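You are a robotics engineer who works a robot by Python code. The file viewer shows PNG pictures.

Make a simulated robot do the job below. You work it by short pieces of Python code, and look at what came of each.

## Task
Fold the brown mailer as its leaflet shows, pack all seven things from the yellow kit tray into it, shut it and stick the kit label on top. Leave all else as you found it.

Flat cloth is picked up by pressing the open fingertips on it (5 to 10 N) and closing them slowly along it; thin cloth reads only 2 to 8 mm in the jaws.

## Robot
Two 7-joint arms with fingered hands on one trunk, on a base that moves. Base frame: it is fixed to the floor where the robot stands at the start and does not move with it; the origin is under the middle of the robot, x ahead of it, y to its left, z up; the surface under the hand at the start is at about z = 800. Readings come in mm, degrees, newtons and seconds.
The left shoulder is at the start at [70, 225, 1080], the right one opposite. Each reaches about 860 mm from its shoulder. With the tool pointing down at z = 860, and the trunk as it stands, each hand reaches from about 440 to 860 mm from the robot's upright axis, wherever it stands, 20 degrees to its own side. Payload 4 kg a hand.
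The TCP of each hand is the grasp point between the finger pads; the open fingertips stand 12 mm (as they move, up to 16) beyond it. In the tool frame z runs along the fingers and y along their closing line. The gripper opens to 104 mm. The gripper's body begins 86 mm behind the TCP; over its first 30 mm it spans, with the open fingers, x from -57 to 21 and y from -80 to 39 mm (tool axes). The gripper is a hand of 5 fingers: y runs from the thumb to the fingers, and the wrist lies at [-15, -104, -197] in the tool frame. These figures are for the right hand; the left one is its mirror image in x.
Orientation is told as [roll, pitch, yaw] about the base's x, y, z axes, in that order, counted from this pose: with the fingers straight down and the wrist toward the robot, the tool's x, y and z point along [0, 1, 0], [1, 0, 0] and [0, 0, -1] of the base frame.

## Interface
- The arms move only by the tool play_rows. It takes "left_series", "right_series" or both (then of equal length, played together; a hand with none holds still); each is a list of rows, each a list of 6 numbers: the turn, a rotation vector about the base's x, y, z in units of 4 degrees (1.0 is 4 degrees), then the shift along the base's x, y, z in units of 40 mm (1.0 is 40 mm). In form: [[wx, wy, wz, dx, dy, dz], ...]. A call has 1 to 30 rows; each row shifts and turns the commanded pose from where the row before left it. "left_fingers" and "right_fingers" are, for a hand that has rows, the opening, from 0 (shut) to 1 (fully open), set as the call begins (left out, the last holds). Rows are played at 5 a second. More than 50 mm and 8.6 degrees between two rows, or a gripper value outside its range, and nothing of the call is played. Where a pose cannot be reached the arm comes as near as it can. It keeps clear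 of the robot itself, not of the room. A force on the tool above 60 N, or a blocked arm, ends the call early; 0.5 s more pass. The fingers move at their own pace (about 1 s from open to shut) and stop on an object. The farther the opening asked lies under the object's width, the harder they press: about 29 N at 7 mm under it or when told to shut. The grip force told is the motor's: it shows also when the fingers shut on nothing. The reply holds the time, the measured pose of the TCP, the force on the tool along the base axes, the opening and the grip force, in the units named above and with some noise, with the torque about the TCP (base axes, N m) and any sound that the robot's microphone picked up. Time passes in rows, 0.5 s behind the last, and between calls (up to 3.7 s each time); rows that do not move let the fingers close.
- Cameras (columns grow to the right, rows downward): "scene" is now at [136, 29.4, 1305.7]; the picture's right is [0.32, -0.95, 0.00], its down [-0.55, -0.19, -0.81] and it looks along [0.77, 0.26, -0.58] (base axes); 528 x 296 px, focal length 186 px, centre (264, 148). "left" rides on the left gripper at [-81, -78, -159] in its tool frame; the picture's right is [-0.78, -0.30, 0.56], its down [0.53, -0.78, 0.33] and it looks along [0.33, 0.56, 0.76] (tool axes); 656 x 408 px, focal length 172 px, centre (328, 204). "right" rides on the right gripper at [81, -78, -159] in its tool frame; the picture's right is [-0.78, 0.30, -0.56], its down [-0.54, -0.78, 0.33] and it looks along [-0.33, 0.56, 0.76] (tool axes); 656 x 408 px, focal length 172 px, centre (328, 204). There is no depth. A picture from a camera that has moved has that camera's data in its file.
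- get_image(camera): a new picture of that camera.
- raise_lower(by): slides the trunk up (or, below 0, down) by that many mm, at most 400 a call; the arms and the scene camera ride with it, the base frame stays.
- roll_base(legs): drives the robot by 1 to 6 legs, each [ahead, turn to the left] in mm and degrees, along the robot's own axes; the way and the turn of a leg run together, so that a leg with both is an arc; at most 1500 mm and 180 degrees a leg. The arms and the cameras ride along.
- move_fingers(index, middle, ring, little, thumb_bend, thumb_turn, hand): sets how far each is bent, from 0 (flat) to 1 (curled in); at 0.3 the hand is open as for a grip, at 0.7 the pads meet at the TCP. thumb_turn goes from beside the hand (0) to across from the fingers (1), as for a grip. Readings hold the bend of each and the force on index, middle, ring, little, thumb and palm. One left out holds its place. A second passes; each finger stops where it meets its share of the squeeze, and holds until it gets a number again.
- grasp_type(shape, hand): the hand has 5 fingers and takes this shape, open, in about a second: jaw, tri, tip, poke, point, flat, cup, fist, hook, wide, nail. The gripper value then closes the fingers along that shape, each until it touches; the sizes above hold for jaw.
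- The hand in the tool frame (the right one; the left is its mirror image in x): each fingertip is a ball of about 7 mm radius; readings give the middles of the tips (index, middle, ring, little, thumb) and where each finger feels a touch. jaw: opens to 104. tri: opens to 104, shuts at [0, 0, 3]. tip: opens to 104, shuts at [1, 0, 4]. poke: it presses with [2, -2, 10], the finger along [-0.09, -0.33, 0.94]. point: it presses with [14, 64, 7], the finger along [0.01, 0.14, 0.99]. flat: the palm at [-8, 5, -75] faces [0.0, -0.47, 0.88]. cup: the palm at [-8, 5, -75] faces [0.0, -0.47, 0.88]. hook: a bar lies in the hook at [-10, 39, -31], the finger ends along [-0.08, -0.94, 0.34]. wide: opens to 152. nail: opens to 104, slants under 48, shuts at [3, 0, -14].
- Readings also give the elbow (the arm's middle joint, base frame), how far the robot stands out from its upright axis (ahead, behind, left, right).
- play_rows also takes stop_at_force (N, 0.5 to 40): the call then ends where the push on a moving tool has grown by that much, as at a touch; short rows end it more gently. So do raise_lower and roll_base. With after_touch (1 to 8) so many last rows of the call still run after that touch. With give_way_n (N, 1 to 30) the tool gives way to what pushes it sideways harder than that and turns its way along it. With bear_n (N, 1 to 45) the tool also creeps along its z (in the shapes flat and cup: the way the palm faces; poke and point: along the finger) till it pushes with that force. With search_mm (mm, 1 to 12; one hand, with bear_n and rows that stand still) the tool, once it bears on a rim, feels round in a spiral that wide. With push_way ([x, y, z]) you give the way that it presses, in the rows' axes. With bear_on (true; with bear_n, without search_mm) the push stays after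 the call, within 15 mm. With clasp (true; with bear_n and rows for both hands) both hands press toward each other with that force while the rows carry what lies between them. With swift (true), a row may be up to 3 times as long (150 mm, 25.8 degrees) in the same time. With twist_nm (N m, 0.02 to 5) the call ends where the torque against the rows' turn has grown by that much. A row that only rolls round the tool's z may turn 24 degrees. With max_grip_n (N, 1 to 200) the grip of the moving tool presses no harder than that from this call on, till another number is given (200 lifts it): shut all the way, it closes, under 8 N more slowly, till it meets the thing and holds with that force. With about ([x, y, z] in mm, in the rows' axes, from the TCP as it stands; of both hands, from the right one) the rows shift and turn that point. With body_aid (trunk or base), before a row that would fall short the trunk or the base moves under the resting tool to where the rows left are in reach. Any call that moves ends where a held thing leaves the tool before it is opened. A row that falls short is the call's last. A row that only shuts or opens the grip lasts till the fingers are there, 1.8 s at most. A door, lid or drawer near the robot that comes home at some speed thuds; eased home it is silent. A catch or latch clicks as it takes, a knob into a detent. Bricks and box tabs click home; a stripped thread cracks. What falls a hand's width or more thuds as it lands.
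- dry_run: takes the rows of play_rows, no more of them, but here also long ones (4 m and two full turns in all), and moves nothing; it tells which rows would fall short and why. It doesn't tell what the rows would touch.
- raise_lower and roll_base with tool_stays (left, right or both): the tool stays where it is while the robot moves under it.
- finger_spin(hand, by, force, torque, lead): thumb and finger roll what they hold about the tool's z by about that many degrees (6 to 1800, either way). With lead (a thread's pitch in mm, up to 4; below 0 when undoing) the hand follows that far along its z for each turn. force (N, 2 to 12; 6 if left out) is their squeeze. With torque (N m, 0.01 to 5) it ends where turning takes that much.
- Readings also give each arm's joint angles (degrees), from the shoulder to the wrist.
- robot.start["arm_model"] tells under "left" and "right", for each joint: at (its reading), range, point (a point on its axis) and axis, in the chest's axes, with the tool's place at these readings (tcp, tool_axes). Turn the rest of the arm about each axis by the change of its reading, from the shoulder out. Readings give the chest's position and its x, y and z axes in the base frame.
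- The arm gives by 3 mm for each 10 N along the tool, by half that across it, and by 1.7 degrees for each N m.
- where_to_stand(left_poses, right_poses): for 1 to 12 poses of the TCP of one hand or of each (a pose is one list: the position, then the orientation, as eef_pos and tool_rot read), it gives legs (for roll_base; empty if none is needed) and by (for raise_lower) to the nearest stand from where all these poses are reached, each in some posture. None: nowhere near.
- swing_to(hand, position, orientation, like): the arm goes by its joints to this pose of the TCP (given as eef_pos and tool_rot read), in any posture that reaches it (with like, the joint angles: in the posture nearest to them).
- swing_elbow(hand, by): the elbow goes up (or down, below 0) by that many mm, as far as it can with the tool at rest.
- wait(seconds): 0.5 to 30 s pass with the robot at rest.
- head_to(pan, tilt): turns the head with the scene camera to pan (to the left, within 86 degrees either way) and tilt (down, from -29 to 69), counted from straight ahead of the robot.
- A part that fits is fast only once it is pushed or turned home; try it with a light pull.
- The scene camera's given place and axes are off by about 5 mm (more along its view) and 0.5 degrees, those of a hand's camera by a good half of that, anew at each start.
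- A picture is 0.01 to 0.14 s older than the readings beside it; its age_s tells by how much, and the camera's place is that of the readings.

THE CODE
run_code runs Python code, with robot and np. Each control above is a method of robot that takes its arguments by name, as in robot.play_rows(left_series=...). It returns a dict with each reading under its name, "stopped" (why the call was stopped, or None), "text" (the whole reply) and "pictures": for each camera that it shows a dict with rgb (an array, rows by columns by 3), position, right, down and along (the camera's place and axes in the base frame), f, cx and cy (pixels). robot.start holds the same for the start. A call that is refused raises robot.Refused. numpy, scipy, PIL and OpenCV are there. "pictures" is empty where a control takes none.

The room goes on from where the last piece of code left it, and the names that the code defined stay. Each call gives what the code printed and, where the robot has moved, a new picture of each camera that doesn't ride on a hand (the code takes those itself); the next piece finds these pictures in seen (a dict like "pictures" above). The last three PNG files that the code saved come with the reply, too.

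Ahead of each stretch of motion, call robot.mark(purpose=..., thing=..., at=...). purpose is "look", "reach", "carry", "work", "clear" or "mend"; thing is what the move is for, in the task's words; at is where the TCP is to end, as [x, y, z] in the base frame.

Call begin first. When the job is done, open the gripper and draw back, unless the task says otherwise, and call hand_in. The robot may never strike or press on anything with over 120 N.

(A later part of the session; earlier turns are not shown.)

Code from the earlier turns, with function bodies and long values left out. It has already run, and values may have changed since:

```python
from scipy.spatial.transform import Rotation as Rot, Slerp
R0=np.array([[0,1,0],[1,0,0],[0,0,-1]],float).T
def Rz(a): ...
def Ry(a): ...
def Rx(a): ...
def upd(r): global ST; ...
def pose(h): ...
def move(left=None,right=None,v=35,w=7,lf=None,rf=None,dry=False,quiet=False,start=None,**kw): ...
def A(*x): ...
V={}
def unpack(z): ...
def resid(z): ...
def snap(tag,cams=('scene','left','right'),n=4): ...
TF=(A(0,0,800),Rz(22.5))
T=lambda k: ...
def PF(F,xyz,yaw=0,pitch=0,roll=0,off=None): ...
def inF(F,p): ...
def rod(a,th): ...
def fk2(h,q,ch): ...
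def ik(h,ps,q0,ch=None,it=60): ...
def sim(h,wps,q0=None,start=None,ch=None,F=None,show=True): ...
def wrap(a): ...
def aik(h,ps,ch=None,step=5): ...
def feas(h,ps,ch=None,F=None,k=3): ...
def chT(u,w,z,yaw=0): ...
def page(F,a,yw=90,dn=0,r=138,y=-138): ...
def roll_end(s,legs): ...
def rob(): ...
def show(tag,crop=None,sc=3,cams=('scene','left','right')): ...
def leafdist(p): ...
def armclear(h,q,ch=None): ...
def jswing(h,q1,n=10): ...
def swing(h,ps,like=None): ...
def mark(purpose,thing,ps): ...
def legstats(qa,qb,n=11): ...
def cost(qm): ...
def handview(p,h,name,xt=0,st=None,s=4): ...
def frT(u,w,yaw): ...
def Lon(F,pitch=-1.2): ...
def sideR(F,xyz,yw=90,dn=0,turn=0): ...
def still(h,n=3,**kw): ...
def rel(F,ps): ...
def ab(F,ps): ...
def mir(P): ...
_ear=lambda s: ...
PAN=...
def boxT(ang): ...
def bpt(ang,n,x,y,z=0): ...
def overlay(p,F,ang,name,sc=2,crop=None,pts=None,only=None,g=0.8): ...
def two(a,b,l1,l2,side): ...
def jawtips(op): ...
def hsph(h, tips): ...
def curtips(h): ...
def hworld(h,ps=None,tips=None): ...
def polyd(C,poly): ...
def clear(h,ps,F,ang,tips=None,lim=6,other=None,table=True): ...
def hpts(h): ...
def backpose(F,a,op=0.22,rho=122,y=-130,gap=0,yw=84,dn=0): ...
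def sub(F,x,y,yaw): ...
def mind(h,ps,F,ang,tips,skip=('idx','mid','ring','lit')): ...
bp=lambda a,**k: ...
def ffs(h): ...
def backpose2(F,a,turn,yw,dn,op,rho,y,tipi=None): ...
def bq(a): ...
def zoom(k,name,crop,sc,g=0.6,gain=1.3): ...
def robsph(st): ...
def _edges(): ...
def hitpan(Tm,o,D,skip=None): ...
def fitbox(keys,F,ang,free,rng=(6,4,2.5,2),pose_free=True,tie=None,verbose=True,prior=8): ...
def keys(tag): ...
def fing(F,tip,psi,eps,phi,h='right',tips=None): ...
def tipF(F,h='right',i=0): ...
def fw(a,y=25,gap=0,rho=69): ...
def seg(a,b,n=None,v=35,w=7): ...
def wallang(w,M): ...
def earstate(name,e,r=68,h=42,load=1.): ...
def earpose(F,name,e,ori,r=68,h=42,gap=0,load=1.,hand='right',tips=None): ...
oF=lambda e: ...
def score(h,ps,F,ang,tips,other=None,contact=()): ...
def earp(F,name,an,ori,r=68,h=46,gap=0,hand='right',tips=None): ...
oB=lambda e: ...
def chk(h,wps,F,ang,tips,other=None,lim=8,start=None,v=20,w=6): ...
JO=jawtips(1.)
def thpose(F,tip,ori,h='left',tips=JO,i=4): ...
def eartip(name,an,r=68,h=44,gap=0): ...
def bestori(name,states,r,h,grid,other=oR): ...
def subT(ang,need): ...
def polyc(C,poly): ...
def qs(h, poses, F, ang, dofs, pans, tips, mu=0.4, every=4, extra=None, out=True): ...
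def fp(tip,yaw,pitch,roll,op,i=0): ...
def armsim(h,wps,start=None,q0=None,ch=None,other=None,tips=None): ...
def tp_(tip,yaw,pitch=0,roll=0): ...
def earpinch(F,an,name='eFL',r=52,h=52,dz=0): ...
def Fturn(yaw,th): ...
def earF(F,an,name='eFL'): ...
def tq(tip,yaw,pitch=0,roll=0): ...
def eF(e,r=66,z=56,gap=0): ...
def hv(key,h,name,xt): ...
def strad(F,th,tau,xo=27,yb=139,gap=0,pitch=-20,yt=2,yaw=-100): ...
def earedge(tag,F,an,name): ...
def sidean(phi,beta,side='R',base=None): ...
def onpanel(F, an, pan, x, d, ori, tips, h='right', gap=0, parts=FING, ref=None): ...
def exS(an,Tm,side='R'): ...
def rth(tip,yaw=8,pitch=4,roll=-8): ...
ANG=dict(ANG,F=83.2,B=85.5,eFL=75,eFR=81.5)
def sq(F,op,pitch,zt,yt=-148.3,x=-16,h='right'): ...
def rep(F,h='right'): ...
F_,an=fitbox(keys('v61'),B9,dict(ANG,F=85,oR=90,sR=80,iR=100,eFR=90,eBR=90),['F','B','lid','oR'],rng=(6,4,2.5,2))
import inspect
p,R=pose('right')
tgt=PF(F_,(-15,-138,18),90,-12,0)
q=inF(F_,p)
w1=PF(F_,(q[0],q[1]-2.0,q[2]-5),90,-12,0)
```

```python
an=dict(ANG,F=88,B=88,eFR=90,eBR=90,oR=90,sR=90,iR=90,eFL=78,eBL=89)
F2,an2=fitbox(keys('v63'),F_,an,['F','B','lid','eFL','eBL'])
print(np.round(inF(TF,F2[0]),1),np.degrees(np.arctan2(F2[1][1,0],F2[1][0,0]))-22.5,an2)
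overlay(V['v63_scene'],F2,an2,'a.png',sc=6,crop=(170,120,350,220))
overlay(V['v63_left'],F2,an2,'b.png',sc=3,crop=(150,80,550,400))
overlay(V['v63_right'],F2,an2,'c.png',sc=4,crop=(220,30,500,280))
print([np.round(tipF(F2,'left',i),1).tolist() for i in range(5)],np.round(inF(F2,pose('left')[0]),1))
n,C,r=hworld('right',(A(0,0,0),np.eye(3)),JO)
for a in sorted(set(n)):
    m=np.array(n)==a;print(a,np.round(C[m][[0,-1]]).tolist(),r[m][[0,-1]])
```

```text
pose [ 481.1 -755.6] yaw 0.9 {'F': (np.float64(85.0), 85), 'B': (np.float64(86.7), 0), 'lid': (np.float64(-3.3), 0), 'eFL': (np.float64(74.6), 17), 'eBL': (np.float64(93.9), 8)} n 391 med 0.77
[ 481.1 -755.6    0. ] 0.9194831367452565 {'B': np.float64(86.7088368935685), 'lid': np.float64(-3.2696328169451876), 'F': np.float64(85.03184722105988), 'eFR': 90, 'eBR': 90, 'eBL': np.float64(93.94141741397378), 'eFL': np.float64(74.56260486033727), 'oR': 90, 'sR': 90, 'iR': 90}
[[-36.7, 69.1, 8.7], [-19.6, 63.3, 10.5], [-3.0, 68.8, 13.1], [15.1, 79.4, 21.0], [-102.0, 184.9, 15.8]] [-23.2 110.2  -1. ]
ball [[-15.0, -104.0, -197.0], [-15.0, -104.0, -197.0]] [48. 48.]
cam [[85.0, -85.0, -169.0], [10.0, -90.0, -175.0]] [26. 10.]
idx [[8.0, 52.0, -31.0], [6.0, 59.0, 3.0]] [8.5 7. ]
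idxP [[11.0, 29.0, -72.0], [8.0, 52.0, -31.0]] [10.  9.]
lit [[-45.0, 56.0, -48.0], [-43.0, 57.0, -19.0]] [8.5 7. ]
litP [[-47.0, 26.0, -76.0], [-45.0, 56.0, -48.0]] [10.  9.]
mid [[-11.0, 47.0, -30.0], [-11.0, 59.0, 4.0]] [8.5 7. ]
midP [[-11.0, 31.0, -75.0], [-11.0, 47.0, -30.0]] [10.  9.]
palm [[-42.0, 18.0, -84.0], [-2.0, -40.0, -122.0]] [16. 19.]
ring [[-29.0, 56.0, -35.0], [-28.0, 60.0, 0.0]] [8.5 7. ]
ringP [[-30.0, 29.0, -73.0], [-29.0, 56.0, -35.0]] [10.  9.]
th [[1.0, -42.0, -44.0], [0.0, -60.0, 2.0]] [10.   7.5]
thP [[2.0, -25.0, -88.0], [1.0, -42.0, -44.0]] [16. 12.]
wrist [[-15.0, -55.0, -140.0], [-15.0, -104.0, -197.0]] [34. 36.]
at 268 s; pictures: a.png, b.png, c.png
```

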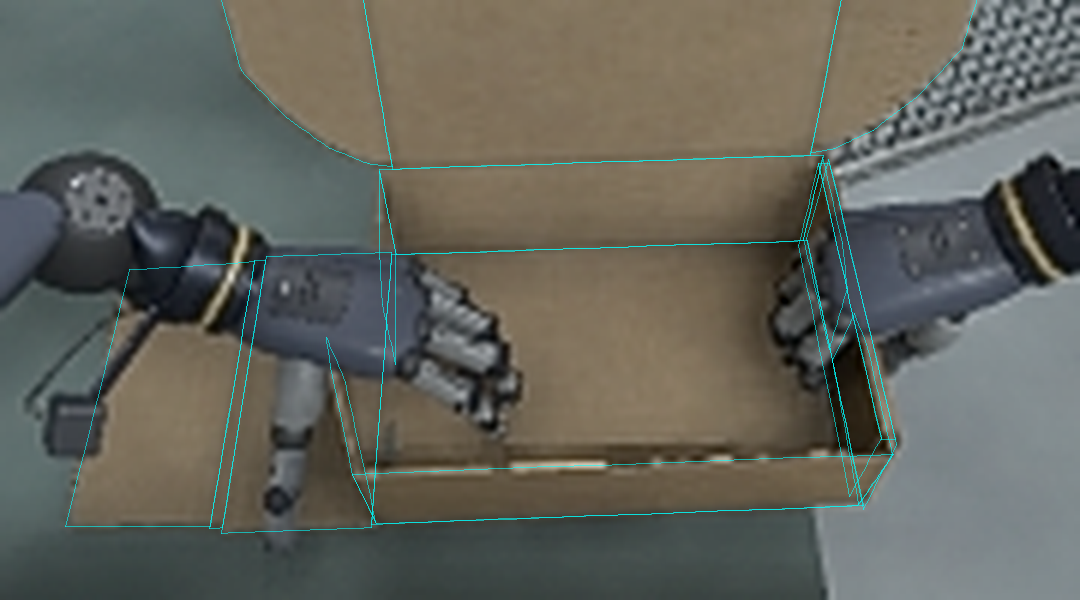

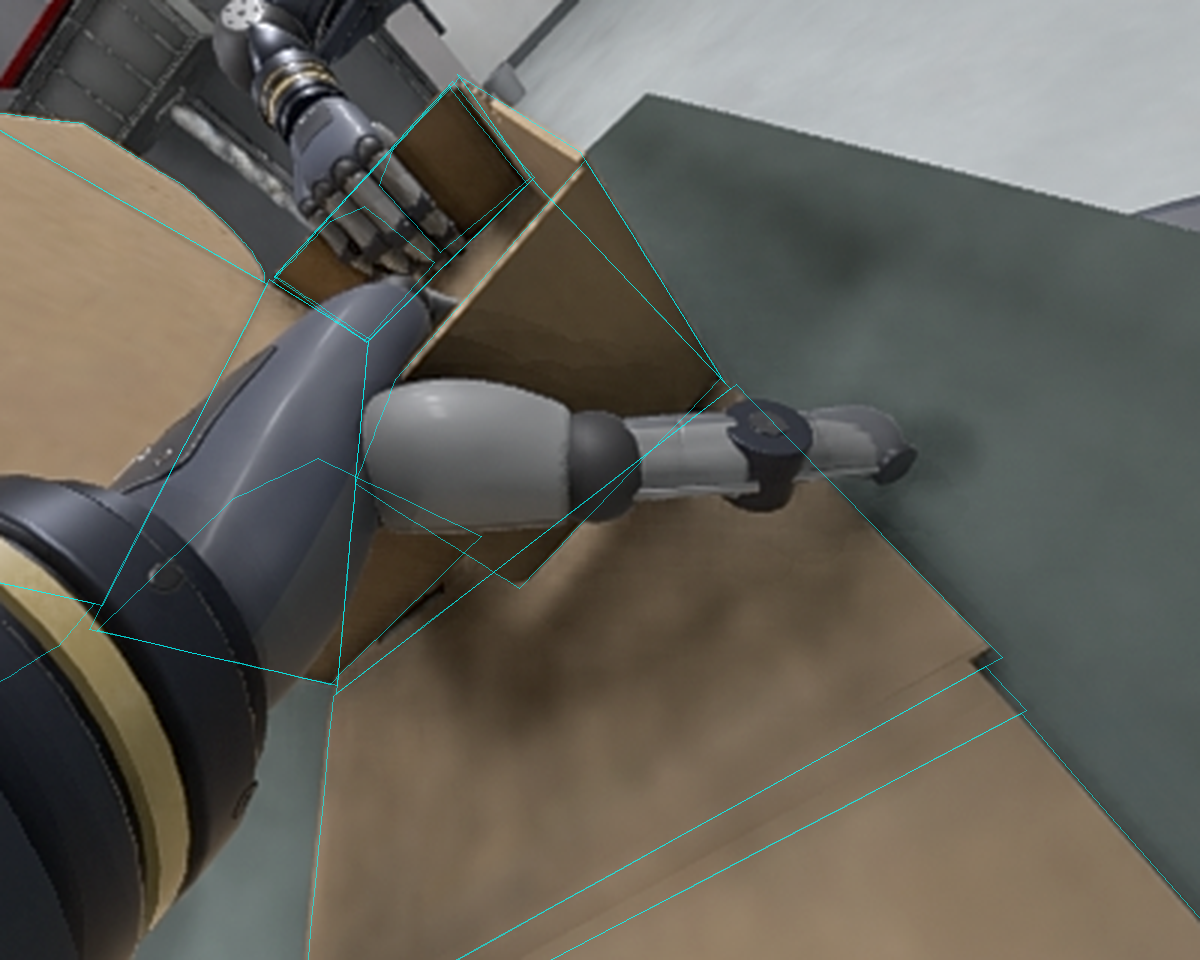

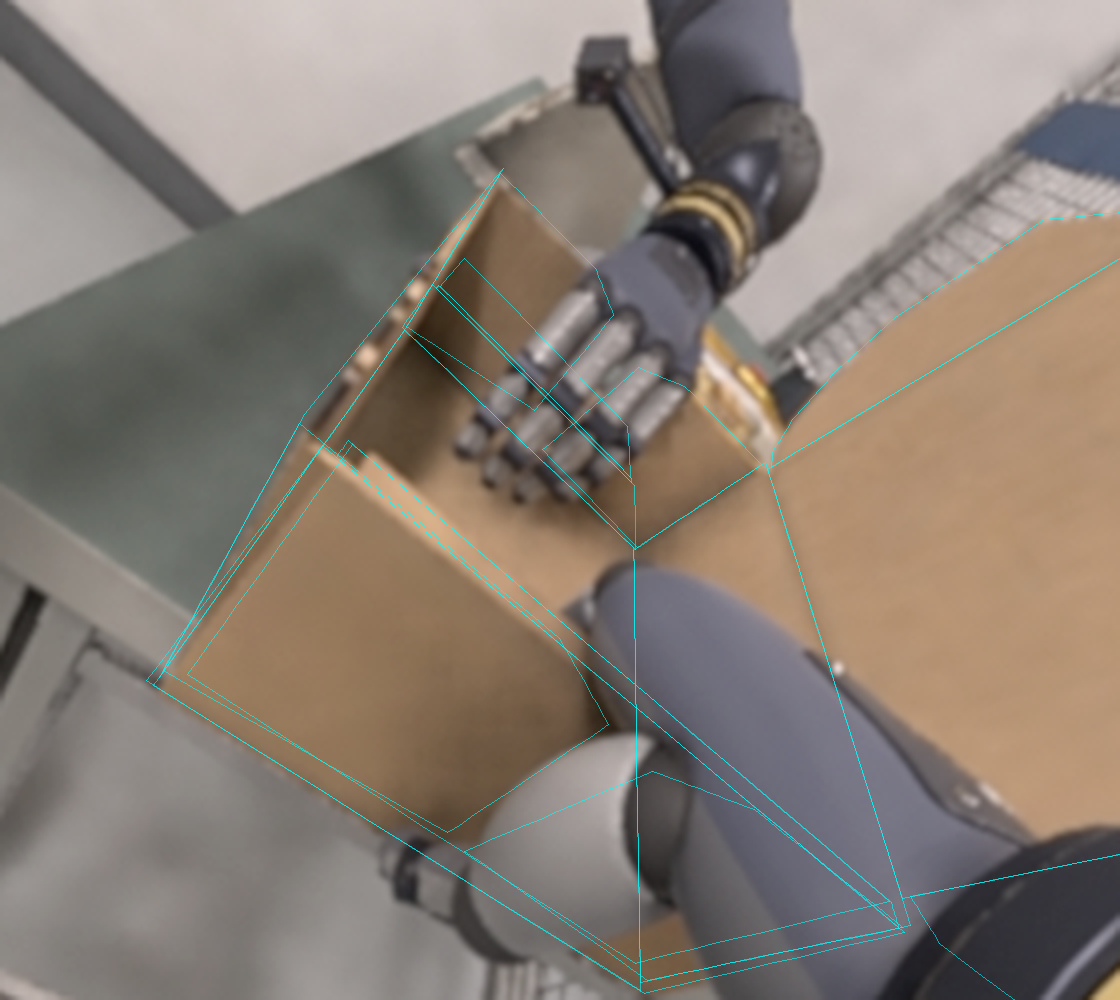

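```python
F_=(F2[0].copy(),F2[1]);ANG=dict(an2);ANG['eBL']=92
print(F_[0])
def tiltF(F,deg,y=-139.5,z=0):
    R=F[1]@Rx(deg);pv=F[0]+F[1]@A(0,y,z);return (pv-R@A(0,y,z),R)
Fs=(F_[0]+F_[1]@A(0,36,0),F_[1])
def onp(F,Fo,an,pan,x,d,ori,h='left',gap=0,tips=JO):
    # like onpanel, but the orientation is given in the frame Fo
    Rr=F[1].T@Fo[1]@Rz(ori[0])@Ry(ori[1])@Rx(ori[2])
    e=Rot.from_matrix(Rr).as_euler('ZYX',degrees=True)
    return onpanel(F,an,pan,x,d,tuple(e),tips,h,gap)
try: Rot
except NameError:
    from scipy.spatial.transform import Rotation as Rot
AL=dict(ANG,eFL=92)
LA=[(17,0,0,(-25,-55,0),-50,292),(11,18,0,(-26,-54,0),-47,291),(5,36,0,(-30,-51,0),-42,290),(0,54,0,(-38,-47,0),-35,290),(0,75,0,(-54,-44,0),-22,290),(0,90,0,(-70,-42,0),-10,290),(0,91,35,(-84,-38,0),-5,290),(0,91,65,(-90,-32,0),-5,290),(0,91,95,(-90,-25,0),-5,288)]
LW=[]
for t,ph,be,ori,x,d in LA:
    Ft=tiltF(Fs,t);an=sidean(ph,be,'L',AL);ps=onp(Ft,Fs,an,'iL',x,d,ori);LW.append(ps)
    n,C,r=hworld('left',ps,JO)
    print(t,ph,be,'tcp',np.round(inF(Fs,ps[0])),'idx',np.round(inF(Fs,ps[0]+ps[1]@A(-6,59,3))),'low',round((C[:,2]-r).min()-800),n[np.argmin(C[:,2]-r)],clear('left',ps,Ft,an,JO,lim=4))
e1=PF(F_,(-24,112,44),-98,-19,0);e2=PF(F_,(-32,80,50),-95,-19,0);e3=PF(F_,(-35,100,105),-88,-22,0);e4=PF(F_,(-110,250,130),-45,-40,0)
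pre=(LW[0][0]+Fs[1]@A(-60,30,-4),LW[0][1])
armsim('left',[e1,e2,e3,e4,pre]+LW)
```

```text
[ 733.66 -514.    800.  ]
17 0 0 tcp [-88. 275.  53.] idx [-58. 255. 100.] low -4 th th/table:-4 idxP/iL:0 idx/iL:1
11 18 0 tcp [-86. 278.  57.] idx [-55. 257. 103.] low 0 th th/table:-0 idxP/iL:0 idx/iL:1
5 36 0 tcp [-82. 270.  57.] idx [-51. 245. 101.] low 2 th idxP/iL:0 idx/iL:1 th/table:2
0 54 0 tcp [-76. 257.  68.] idx [-46. 227. 109.] low 15 th idx/iL:0 idxP/iL:1
0 75 0 tcp [-57. 225. 106.] idx [-36. 185. 145.] low 55 th idx/iL:0
0 90 0 tcp [-36. 191. 116.] idx [-26. 146. 153.] low 66 th idx/iL:0
0 91 35 tcp [-21. 153. 112.] idx [-22. 104. 146.] low 66 th idx/iL:0 mid/iL:1
0 91 65 tcp [-16. 131.  94.] idx [-22.  79. 123.] low 53 th mid/iL:0 idx/iL:1
0 91 95 tcp [-16. 125.  68.] idx [-22.  70.  90.] low 33 th mid/iL:0 idx/iL:1
left err 0/0 q [ 54.  50. -79.  98. 121. -47. -76.] elb [ 284. -267.  278.] wr [ 490. -484.  196.] leaf 83 oth 999
left err 0/0 q [ 55.  48. -82. 103. 115. -40. -67.] elb [ 293. -274.  279.] wr [ 474. -515.  202.] leaf 90 oth 999
left err 0/0 q [ 57.  57. -80. 112. 116. -36. -59.] elb [ 267. -241.  307.] wr [ 451. -485.  249.] leaf 97 oth 999
left err 0/0 q [ -62.   61.   22.  135.  158.  -12. -112.] elb [ -26. -210.  320.] wr [ 229. -353.  214.] leaf 112 oth 999
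left err 0/0 q [ -55.   23.   21.  113.  159.  -42. -132.] elb [-139. -366.  221.] wr [ 131. -313.   77.] leaf 113 oth 999
left err 0/0 q [ -46.   26.   14.  115.  156.  -31. -130.] elb [ -99. -352.  190.] wr [ 192. -342.   81.] leaf 111 oth 999
left err 0/0 q [ -46.   29.   14.  115.  156.  -30. -128.] elb [ -95. -340.  195.] wr [ 196. -336.   88.] leaf 107 oth 999
left err 0/0 q [ -46.   35.   13.  116.  156.  -27. -125.] elb [ -81. -312.  207.] wr [ 210. -331.  100.] leaf 105 oth 999
left err 0/0 q [ -45.   46.   10.  118.  156.  -25. -119.] elb [ -48. -263.  234.] wr [ 238. -322.  126.] leaf 101 oth 999
left err 0/0 q [ -35.   64.    3.  118.  157.  -28. -110.] elb [  33. -207.  279.] wr [ 304. -317.  175.] leaf 75 oth 999
left err 0/0 q [ -4.  68. -22. 110. 150. -40. -99.] elb [ 110. -201.  278.] wr [ 380. -328.  192.] leaf 41 oth 999
left err 0/0 q [ 19.  60. -37. 103. 136. -53. -87.] elb [ 173. -225.  250.] wr [ 447. -363.  203.] leaf 43 oth 999
left err 0/0 q [ 28.  55. -44. 100. 126. -57. -81.] elb [ 206. -243.  241.] wr [ 474. -396.  206.] leaf 55 oth 999
left err 0/0 q [ 31.  54. -50. 100. 117. -55. -75.] elb [ 217. -247.  241.] wr [ 475. -417.  203.] leaf 66 oth 999
at 268 s; pictures: none, as the robot has not moved
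```

```python
LA=[(24,0,0,(-56,-47,0),-35,294),(17,20,0,(-57,-47,0),-33,292),(10,40,0,(-59,-46,0),-30,291),(4,58,0,(-62,-45,0),-26,290),(0,75,0,(-68,-44,0),-18,290),(0,90,0,(-76,-42,0),-10,290),(0,91,35,(-86,-38,0),-5,290),(0,91,65,(-90,-32,0),-5,290),(0,91,95,(-90,-25,0),-5,288)]
LW=[]
for t,ph,be,ori,x,d in LA:
    Ft=tiltF(Fs,t);an=sidean(ph,be,'L',AL);ps=onp(Ft,Fs,an,'iL',x,d,ori);LW.append(ps)
    n,C,r=hworld('left',ps,JO)
    print(t,ph,be,'tcp',np.round(inF(Fs,ps[0])),'idx',np.round(inF(Fs,ps[0]+ps[1]@A(-6,59,3))),'low',round((C[:,2]-r).min()-800),n[np.argmin(C[:,2]-r)],clear('left',ps,Ft,an,JO,lim=4))
e4=PF(Fs,(-70,250,135),-65,-38,0)
pre=(LW[0][0]+Fs[1]@A(-30,50,-4),LW[0][1])
armsim('left',[e1,e2,e3,e4,pre]+LW)
for t in (0,8,16,20,24,26): print(t,clear('left',pre,tiltF(Fs,t),AL,JO,lim=25))
print('ear path');chk('left',[e1,e2,e3,e4],F_,dict(ANG,eFL=100),JO,lim=3)
```

```text
24 0 0 tcp [-68. 266. 104.] idx [-50. 228. 145.] low 51 th idxP/iL:0 idx/iL:1 ringP/iL:4
17 20 0 tcp [-66. 275. 111.] idx [-48. 236. 152.] low 58 th idxP/iL:0 idx/iL:1
10 40 0 tcp [-62. 274. 115.] idx [-45. 234. 156.] low 63 th idx/iL:0
4 58 0 tcp [-57. 257. 110.] idx [-41. 215. 149.] low 58 th idx/iL:0
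0 75 0 tcp [-45. 229. 106.] idx [-34. 185. 145.] low 56 th idx/iL:0
0 90 0 tcp [-32. 192. 116.] idx [-27. 146. 153.] low 67 th idx/iL:0 mid/iL:4
0 91 35 tcp [-19. 152. 112.] idx [-22. 104. 146.] low 66 th mid/iL:0 idx/iL:0
0 91 65 tcp [-16. 131.  94.] idx [-22.  79. 123.] low 53 th mid/iL:0 idx/iL:1
0 91 95 tcp [-16. 125.  68.] idx [-22.  70.  90.] low 33 th mid/iL:0 idx/iL:1
left err 0/0 q [ 54.  50. -79.  98. 121. -47. -76.] elb [ 284. -267.  278.] wr [ 490. -484.  196.] leaf 83 oth 999
left err 0/0 q [ 55.  48. -82. 103. 115. -40. -67.] elb [ 293. -274.  279.] wr [ 474. -515.  202.] leaf 90 oth 999
left err 0/0 q [ 57.  57. -80. 112. 116. -36. -59.] elb [ 267. -241.  307.] wr [ 451. -485.  249.] leaf 97 oth 999
left err 0/0 q [ -47.   77.   18.  116.  161.  -38. -107.] elb [  64. -181.  349.] wr [ 331. -281.  226.] leaf 61 oth 999
left err 0/0 q [ -51.   59.   22.  106.  161.  -52. -115.] elb [ -15. -217.  290.] wr [ 266. -220.  158.] leaf 49 oth 999
left err 0/0 q [ -41.   62.   11.  111.  160.  -41. -114.] elb [  15. -212.  279.] wr [ 297. -269.  162.] leaf 51 oth 999
left err 0/0 q [ -41.   62.   13.  110.  160.  -44. -112.] elb [  18. -209.  283.] wr [ 302. -259.  169.] leaf 54 oth 999
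left err 0/0 q [ -39.   65.   12.  109.  160.  -44. -111.] elb [  29. -203.  291.] wr [ 313. -257.  177.] leaf 49 oth 999
left err 0/0 q [ -32.   67.    4.  109.  160.  -44. -110.] elb [  50. -200.  290.] wr [ 330. -270.  175.] leaf 36 oth 999
left err 0/0 q [ -15.   68.  -11.  107.  155.  -45. -106.] elb [  85. -200.  281.] wr [ 363. -290.  176.] leaf 18 oth 999
left err 0/0 q [  3.  66. -25. 105. 146. -49. -96.] elb [ 127. -208.  266.] wr [ 406. -322.  192.] leaf 19 oth 999
left err 0/0 q [ 20.  58. -37. 101. 134. -56. -87.] elb [ 178. -231.  243.] wr [ 456. -363.  203.] leaf 33 oth 999
left err 0/0 q [ 27.  55. -43. 100. 125. -57. -81.] elb [ 205. -244.  237.] wr [ 474. -396.  206.] leaf 54 oth 999
left err 0/0 q [ 30.  54. -48. 100. 117. -55. -75.] elb [ 216. -249.  238.] wr [ 475. -417.  203.] leaf 66 oth 999
0 
8 
16 mid/iL:9 idx/iL:12 ring/iL:13
20 idx/iL:-1 mid/iL:7 ring/iL:11 idxP/iL:14 midP/iL:22
24 
26 
ear path
   seg 0 [-23. 111.  14.] th/oL:-9 th/table:-8 palm/eFL:0
   seg 0 [-24. 111.  29.] th/oL:-2 th/table:0
   seg 1 [-32.  80.  50.] thP/eFL:-2 th/eFL:0
at 268 s; pictures: none, as the robot has not moved
```

```python
p,R=pose('right')
tg=(p+A(0,0,10)+F_[1]@A(0,-1,0),R)
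mark('reach','right wall of the mailer: hold the box by it',tg)
r=move(right=[(tg[0],tg[1],2)],max_grip_n=30,rf=0)
rep(F_,'right');print(np.round(inF(F_,pose('right')[0]),1))
p,R=pose('left')
e1=PF(F_,(-26,114,48),-98,-19,0)
mark('clear','left ears of the mailer: lift the palm off',e1)
r=move(left=[(e1[0],e1[1],2)])
rep(F_,'right');print(np.round(inF(F_,pose('right')[0]),1),np.round(inF(F_,pose('left')[0]),1))
snap('v64')
F2,an2=fitbox(keys('v64'),F_,dict(ANG,eFL=80),['F','B','lid','eFL','eBL'])
overlay(V['v64_scene'],F2,an2,'a.png',sc=6,crop=(170,120,350,220))
overlay(V['v64_left'],F2,an2,'b.png',sc=3,crop=(150,80,550,400))
overlay(V['v64_right'],F2,an2,'c.png',sc=4,crop=(220,30,500,280))
```

```text
t 268.8 stopped: None
right pos [776.5, -643.9, 812.8] rot [-0.9, -10.5, 114.9] F [-0.4, 3.4, 12.4] T [-0.63, -0.98, 0.61] open 10.2 grip 29.4 ff [10.0, 3.6, 2.6, 16.2, 25.8, 1.9] elb [626.0, -983.7, 962.8]
  >> left_touch: [[-5.0, 42.0, 9.0], [6.8, 48.1, 11.8], -, -, -]
  >> right_touch: [[6.3, 4.4, 0.7], [-10.3, 3.6, 0.7], [-28.1, 4.4, -0.7], [-48.5, 16.2, -69.6], [1.0, -6.5, 2.0]]
  >> right joints allow a turn about the tool's z of: [160.0, -140.0]
   tips [[-18.6, -128.6, 12.1], [-1.6, -126.4, 12.9], [15.2, -126.5, 14.3], [-12.0, -145.8, 9.6]] ff [10.0, 3.6, 2.6, 16.2, 25.8, 1.9] F [ 1.   3.3 12.4] op 10.2 grip 29.4 []
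[ -12.3 -136.2   12.8]
t 269.8 stopped: stopped in row 2 (left hand): the held thing left the tool; the commanded pose is now the measured one
left pos [666.2, -418.3, 824.5] rot [-1.3, -17.9, -74.5] F [0.7, 0.5, 0.5] T [0.0, 0.02, 0.0] open 116.7 grip 0.1 ff [0.1, 0.0, 0.0, 0.0, 0.0, 0.0] elb [368.6, -139.9, 1070.9]
  >> right_touch: [[6.7, 6.6, 2.4], [-9.4, 5.3, 1.0], [-26.2, 3.8, -1.0], [-47.9, 13.8, -71.3], [0.8, -3.7, 2.4]]
  >> left joints allow a turn about the tool's z of: [140.0, -30.0]
  >> stopped in row 2 (left hand): the held thing left the tool; the commanded pose is now the measured one
   tips [[-18.2, -128.0, 9.7], [-0.9, -127.5, 11.0], [14.5, -129.0, 11.7], [-12.1, -146.7, 8.5]] ff [16.6, 4.7, 2.9, 1.1, 22.6, 1.5] F [ 0.4 -0.2  1.8] op 9.7 grip 29.0 ['stopped in row 2 (left hand): the held thing left the tool; the commanded pose is now the measured one']
[ -11.6 -137.8   10.6] [-23.9 114.6  24.5]
pose [ 492.9 -758.5] yaw -4.4 {'F': (np.float64(85.5), 87), 'B': (np.float64(87.0), 0), 'lid': (np.float64(-3.2), 0), 'eFL': (np.float64(76.1), 18), 'eBL': (np.float64(53.4), 6)} n 350 med 0.75
at 270 s; pictures: scene, a.png, b.png, c.png
```

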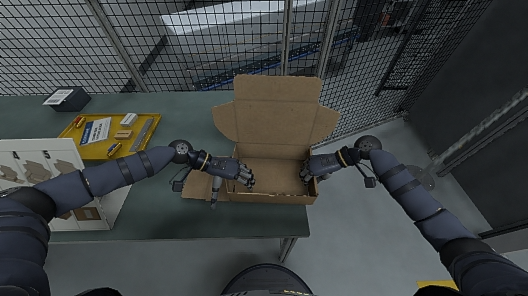

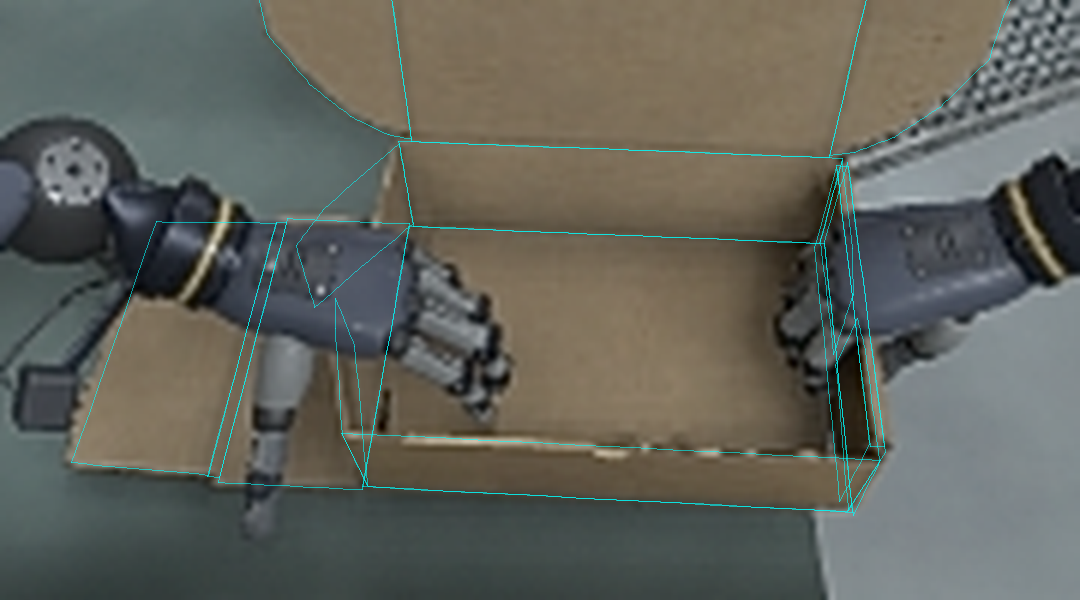

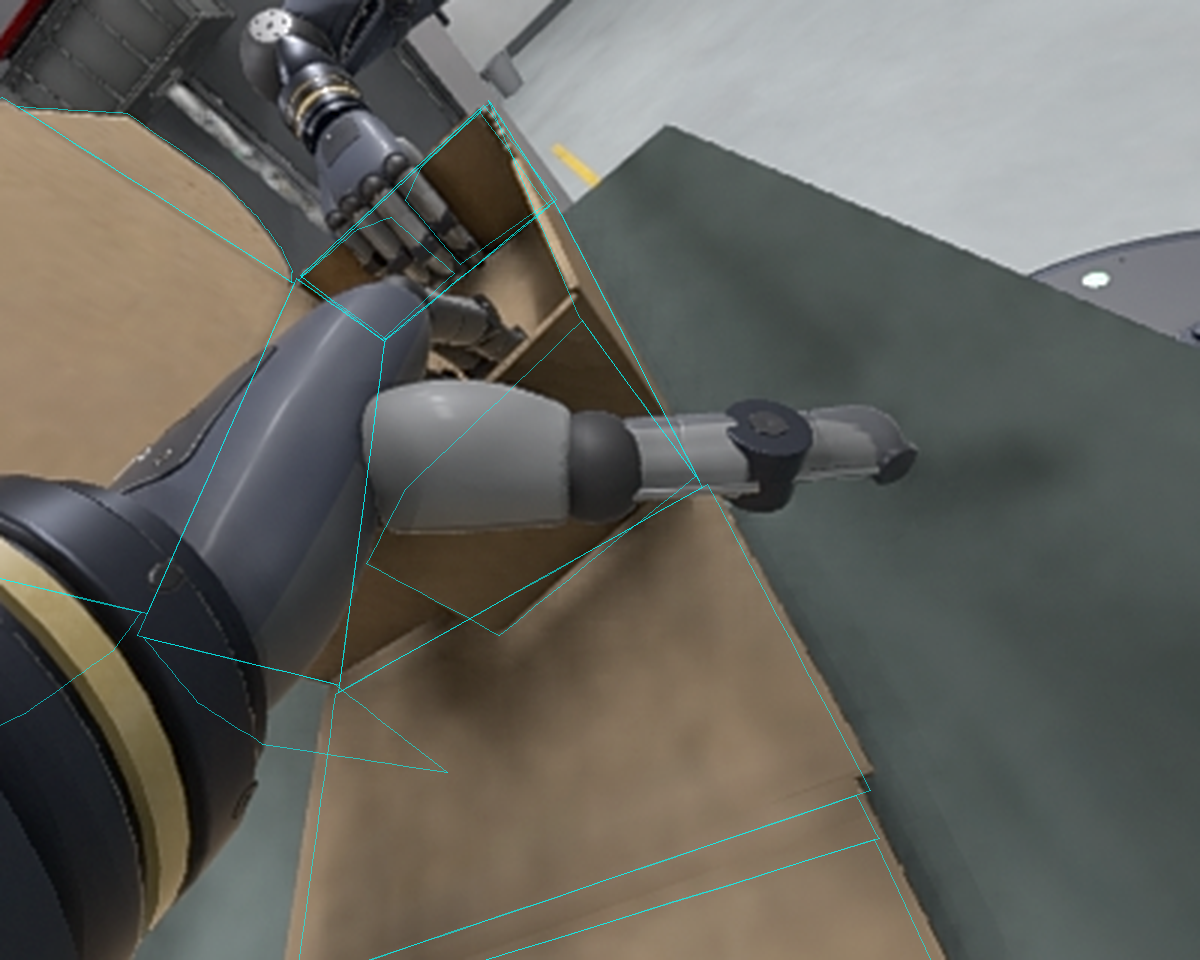

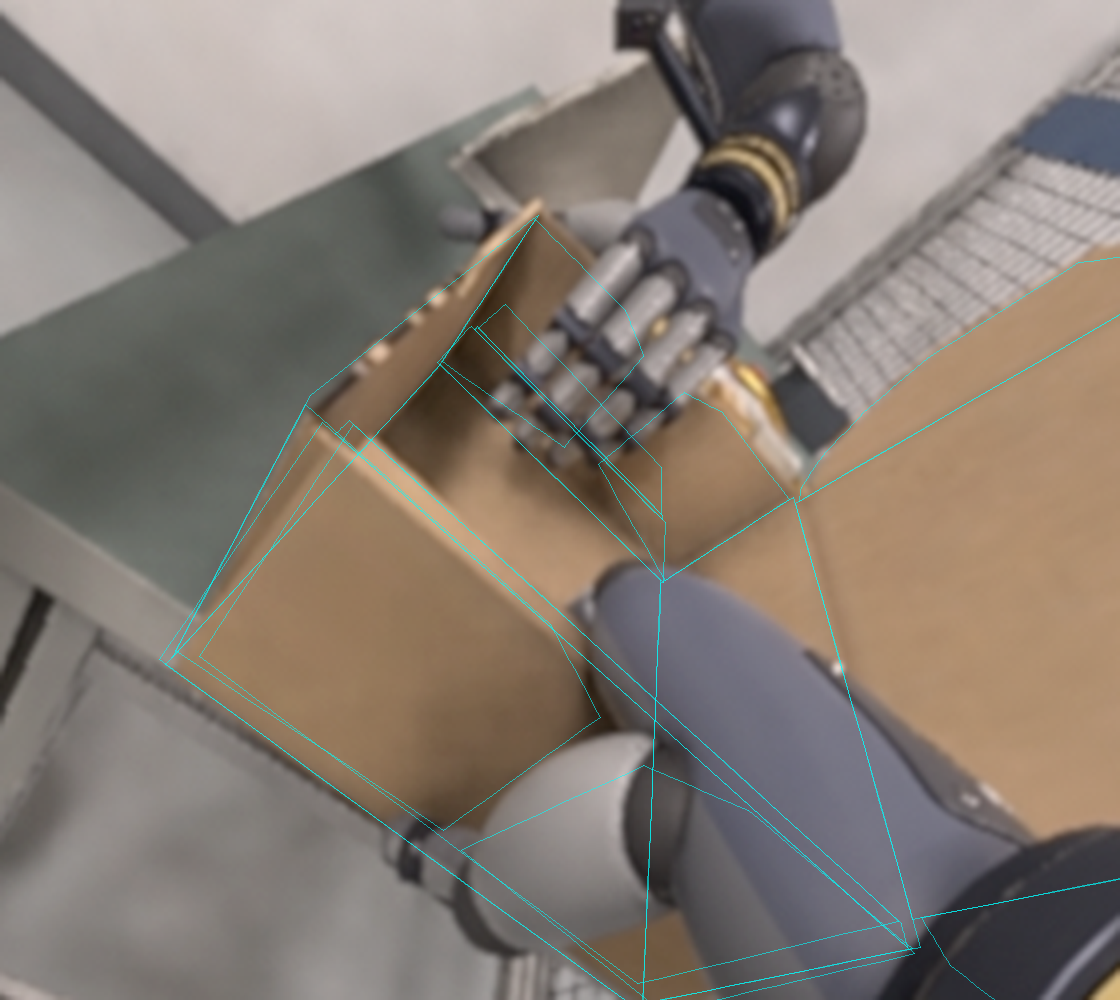

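```python
import types
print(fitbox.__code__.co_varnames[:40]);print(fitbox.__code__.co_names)
def fit6(keys_,F,ang,free,tilts=((0,0),)):
    for tx,ty in tilts:
        Ft=tiltF(F,tx,y=-110)
        Ft=(Ft[0],Ft[1]@Ry(ty))
        print(tx,ty,end=' ');o=fitbox(keys_,Ft,ang,free,rng=(4,2.5,2))
        print('      ',np.round(inF(TF,o[0][0]),1),np.round(Rot.from_matrix(TF[1].T@o[0][1]).as_euler('ZYX',degrees=True),1))
fit6(keys('v64'),F2,dict(an2,eBL=90),['F','B','lid','eFL'],[(0,0),(1.5,0),(3,0)])
```

```text
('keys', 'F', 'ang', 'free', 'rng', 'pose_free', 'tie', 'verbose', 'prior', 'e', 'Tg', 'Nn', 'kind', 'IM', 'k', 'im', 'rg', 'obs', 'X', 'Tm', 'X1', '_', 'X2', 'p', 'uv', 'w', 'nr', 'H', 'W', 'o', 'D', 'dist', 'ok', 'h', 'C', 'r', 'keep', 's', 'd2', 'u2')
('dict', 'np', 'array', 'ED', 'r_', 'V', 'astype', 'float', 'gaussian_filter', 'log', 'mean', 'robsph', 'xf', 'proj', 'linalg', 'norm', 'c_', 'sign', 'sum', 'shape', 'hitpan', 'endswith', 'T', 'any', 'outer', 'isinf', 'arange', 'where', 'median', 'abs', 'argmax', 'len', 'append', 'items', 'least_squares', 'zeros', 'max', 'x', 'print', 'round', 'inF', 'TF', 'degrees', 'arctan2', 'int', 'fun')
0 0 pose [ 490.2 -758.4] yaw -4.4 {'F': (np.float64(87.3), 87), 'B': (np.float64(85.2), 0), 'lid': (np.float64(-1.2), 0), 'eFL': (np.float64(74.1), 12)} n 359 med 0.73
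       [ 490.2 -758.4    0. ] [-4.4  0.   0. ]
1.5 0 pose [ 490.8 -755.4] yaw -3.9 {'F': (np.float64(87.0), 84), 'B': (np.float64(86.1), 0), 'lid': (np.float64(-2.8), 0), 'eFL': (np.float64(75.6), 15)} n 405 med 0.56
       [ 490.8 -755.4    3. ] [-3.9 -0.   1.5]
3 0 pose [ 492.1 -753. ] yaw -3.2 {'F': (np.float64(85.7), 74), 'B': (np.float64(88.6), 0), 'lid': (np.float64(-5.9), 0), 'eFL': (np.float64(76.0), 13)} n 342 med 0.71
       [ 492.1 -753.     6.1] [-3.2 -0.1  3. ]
at 270 s; pictures: none, as the robot has not moved
```

```python
def relp(F,ps): return (F[1].T@(ps[0]-F[0]),F[1].T@ps[1])
def absp(F,g): return (F[0]+F[1]@g[0],F[1]@g[1])
Ft=tiltF(F2,1.5,y=-110);Fc,anc=fitbox(keys('v64'),Ft,dict(an2,eBL=90),['F','B','lid','eFL'],rng=(4,2.5,2))
ANG=dict(anc);G=relp(Fc,pose('right'));print(np.round(G[0],1),np.round(Rot.from_matrix(G[1]@R0.T).as_euler('ZYX',degrees=True),1))
Ff=frT(490.8,-755.4,-3.9)
Fs=frT(470,-720.5,2)
AL=dict(ANG,eFL=90)
LA=[(24,0,0,(-56,-47,0),-35,294),(17,20,0,(-56,-47,0),-33,292),(10,40,0,(-57,-46,0),-30,291),(4,58,0,(-59,-45,0),-26,290),(0,75,0,(-64,-44,0),-18,290),(0,90,0,(-74,-42,0),-10,290),(0,91,35,(-86,-38,0),-5,290),(0,91,65,(-90,-32,0),-5,290),(0,91,95,(-90,-25,0),-5,288)]
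LW=[onp(tiltF(Fs,t),Fs,sidean(ph,be,'L',AL),'iL',x,d,ori) for t,ph,be,ori,x,d in LA]
e1=PF(Ff,(-36,116,52),-95,-19,0);e2=PF(Ff,(-34,72,56),-93,-19,0);e3=PF(Ff,(-38,100,112),-88,-22,0)
e4=PF(Fs,(-75,270,135),-64,-40,0);pre=(LW[0][0]+Fs[1]@A(-35,62,-4),LW[0][1])
armsim('left',[e1,e2,e3,e4,pre]+LW)
Rp=pose('right');R1=absp(Fs,G);R2=absp(tiltF(Fs,24),G);R2=(R2[0]+A(0,0,1),R2[1])
armsim('right',[R1,R2])
for t in (0,8,16,20,24,26): print(t,clear('left',pre,tiltF(Fs,t),AL,JO,lim=20))
chk('left',[e3,e4],Ff,AL,JO,lim=6,start=e2)
Lw=[(*e1,4),(*e2,4),(*e3,2),(*e4,6),(*pre,4)]
Rw=[(*Rp,11),(*R1,4),(*R2,6)]
move(left=Lw,right=Rw,dry=True)
```

```text
pose [ 490.8 -755.4] yaw -3.9 {'F': (np.float64(87.0), 84), 'B': (np.float64(86.1), 0), 'lid': (np.float64(-2.8), 0), 'eFL': (np.float64(75.6), 15)} n 405 med 0.56
[  -9.6 -138.9   11.3] [ 95.9 -10.1  -0. ]
left err 0/0 q [ 54.  51. -77.  98. 121. -51. -77.] elb [ 289. -266.  280.] wr [ 502. -479.  205.] leaf 80 oth 999
left err 0/0 q [ 55.  46. -80. 100. 116. -45. -69.] elb [ 307. -284.  275.] wr [ 496. -521.  208.] leaf 85 oth 999
left err 0/0 q [ 57.  55. -76. 108. 120. -43. -65.] elb [ 281. -249.  302.] wr [ 480. -483.  256.] leaf 91 oth 999
left err 0/0 q [ -58.   69.   29.  117.  158.  -43. -107.] elb [  23. -193.  337.] wr [ 302. -264.  219.] leaf 64 oth 999
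left err 0/0 q [ -57.   55.   28.  108.  161.  -54. -116.] elb [ -37. -228.  297.] wr [ 241. -213.  158.] leaf 64 oth 999
left err 0/0 q [ -48.   59.   16.  114.  160.  -41. -115.] elb [  -3. -219.  284.] wr [ 278. -273.  162.] leaf 64 oth 999
left err 0/0 q [ -49.   59.   18.  114.  160.  -42. -114.] elb [  -3. -217.  288.] wr [ 280. -265.  169.] leaf 71 oth 999
left err 0/0 q [ -49.   61.   19.  114.  160.  -42. -113.] elb [   4. -212.  295.] wr [ 287. -266.  177.] leaf 71 oth 999
left err 0/0 q [ -44.   64.   13.  114.  160.  -40. -113.] elb [  22. -207.  295.] wr [ 299. -280.  175.] leaf 64 oth 999
left err 0/0 q [ -32.   68.    0.  114.  159.  -38. -111.] elb [  59. -200.  293.] wr [ 328. -300.  176.] leaf 49 oth 999
left err 0/0 q [  -7.   69.  -20.  111.  151.  -42. -101.] elb [ 111. -199.  286.] wr [ 379. -326.  192.] leaf 40 oth 999
left err 0/0 q [ 16.  62. -35. 106. 136. -52. -88.] elb [ 168. -221.  255.] wr [ 439. -365.  203.] leaf 43 oth 999
left err 0/0 q [ 24.  58. -43. 105. 126. -54. -81.] elb [ 196. -234.  246.] wr [ 458. -397.  206.] leaf 59 oth 999
left err 0/0 q [ 28.  57. -48. 105. 117. -52. -74.] elb [ 208. -239.  245.] wr [ 458. -418.  203.] leaf 71 oth 999
right err 0/0 q [ 24.  34. -32.  95.  85. -80. -70.] elb [  222. -1132.   160.] wr [ 499. -994.  187.] leaf 537 oth 999
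right err 0/0 q [ 17.  31. -22.  82. 106. -83. -92.] elb [  198. -1121.   142.] wr [  501. -1058.   117.] leaf 538 oth 999
0 
8 
16 idx/iL:9 mid/iL:10 ring/iL:19
20 idx/iL:7 mid/iL:14
24 
26 
   seg 0 [-35.  79.  70.] th/eFL:-9 thP/eFL:3
   seg 0 [-36.  86.  84.] th/eFL:-3
   seg 0 [-37.  93.  98.] th/eFL:4
21 every row is in reach
left fingertips at the last pose, as now bent (base frame): [[503.0, -253.0, 929.0], [514.0, -241.0, 931.0], [516.0, -223.0, 930.0], [510.0, -200.0, 930.0], [379.0, -274.0, 889.0]]
right fingertips at the last pose, as now bent (base frame): [[749.0, -615.0, 814.0], [764.0, -607.0, 816.0], [780.0, -602.0, 817.0], [795.0, -599.0, 830.0], [762.0, -627.0, 806.0]]
at 270 s; pictures: scene
```

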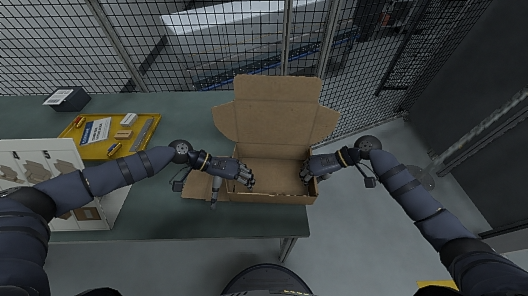

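```python
pre=(LW[0][0]+Fs[1]@A(-35,70,-6),LW[0][1])
Lw=[(*e1,4),(*e2,4),(*e3,2),(*e4,6),(*pre,4),(*pre,2)]
Rw=[(*Rp,12),(*R1,5),(*R2,5)]
mark('work','mailer: push the front-left ear in, then tip the box to get under its left side wall',pre)
r=move(left=Lw,right=Rw,lf=1)
rep(Fs,'right')
snap('v65')
Fc=absp(pose('right'),(-G[1].T@G[0],G[1].T))
print(np.round(Rot.from_matrix(TF[1].T@Fc[1]).as_euler('ZYX',degrees=True),1),np.round(inF(TF,Fc[0]),1))
overlay(V['v65_scene'],Fc,AL,'a.png',sc=5,crop=(130,60,350,220))
overlay(V['v65_left'],Fc,AL,'b.png',sc=2)
overlay(V['v65_right'],Fc,AL,'c.png',sc=4,crop=(220,30,500,280))
```

```text
t 276.6 stopped: None
left pos [475.3, -223.6, 898.3] rot [0.7, -46.8, -31.9] F [-0.4, -0.6, -0.9] T [0.0, -0.01, 0.0] open 98.2 grip 0.2 ff [0.1, 0.0, 0.0, 0.1, 0.0, 0.0] elb [80.1, -320.5, 975.0]
right pos [759.5, -622.9, 813.0] rot [-2.4, -33.6, 121.1] F [0.4, -6.5, 3.2] T [-0.24, -0.04, -0.07] open 8.9 grip 28.6 ff [13.9, 5.7, 1.7, 0.2, 30.7, 2.8] elb [611.3, -962.2, 939.4]
  >> right_touch: [[3.7, 5.9, 2.1], [-10.5, 3.9, 1.2], [-26.9, 2.5, -1.0], -, [-1.4, -5.9, 3.8]]
  >> left joints allow a turn about the tool's z of: [120.0, -70.0]
  >> right joints allow a turn about the tool's z of: [170.0, -110.0]
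   tips [[-15.7, -135.9, 15.6], [-0.8, -135.6, 16.1], [14.0, -136.9, 18.3], [-10.7, -152.2, 7.6]] ff [13.9, 5.7, 1.7, 0.2, 30.7, 2.8] F [-2.3 -6.1  3.2] op 8.9 grip 28.6 []
[ 1.9  0.4 23.6] [ 468.8 -734.    58.2]
at 277 s; pictures: scene, a.png, b.png, c.png
```

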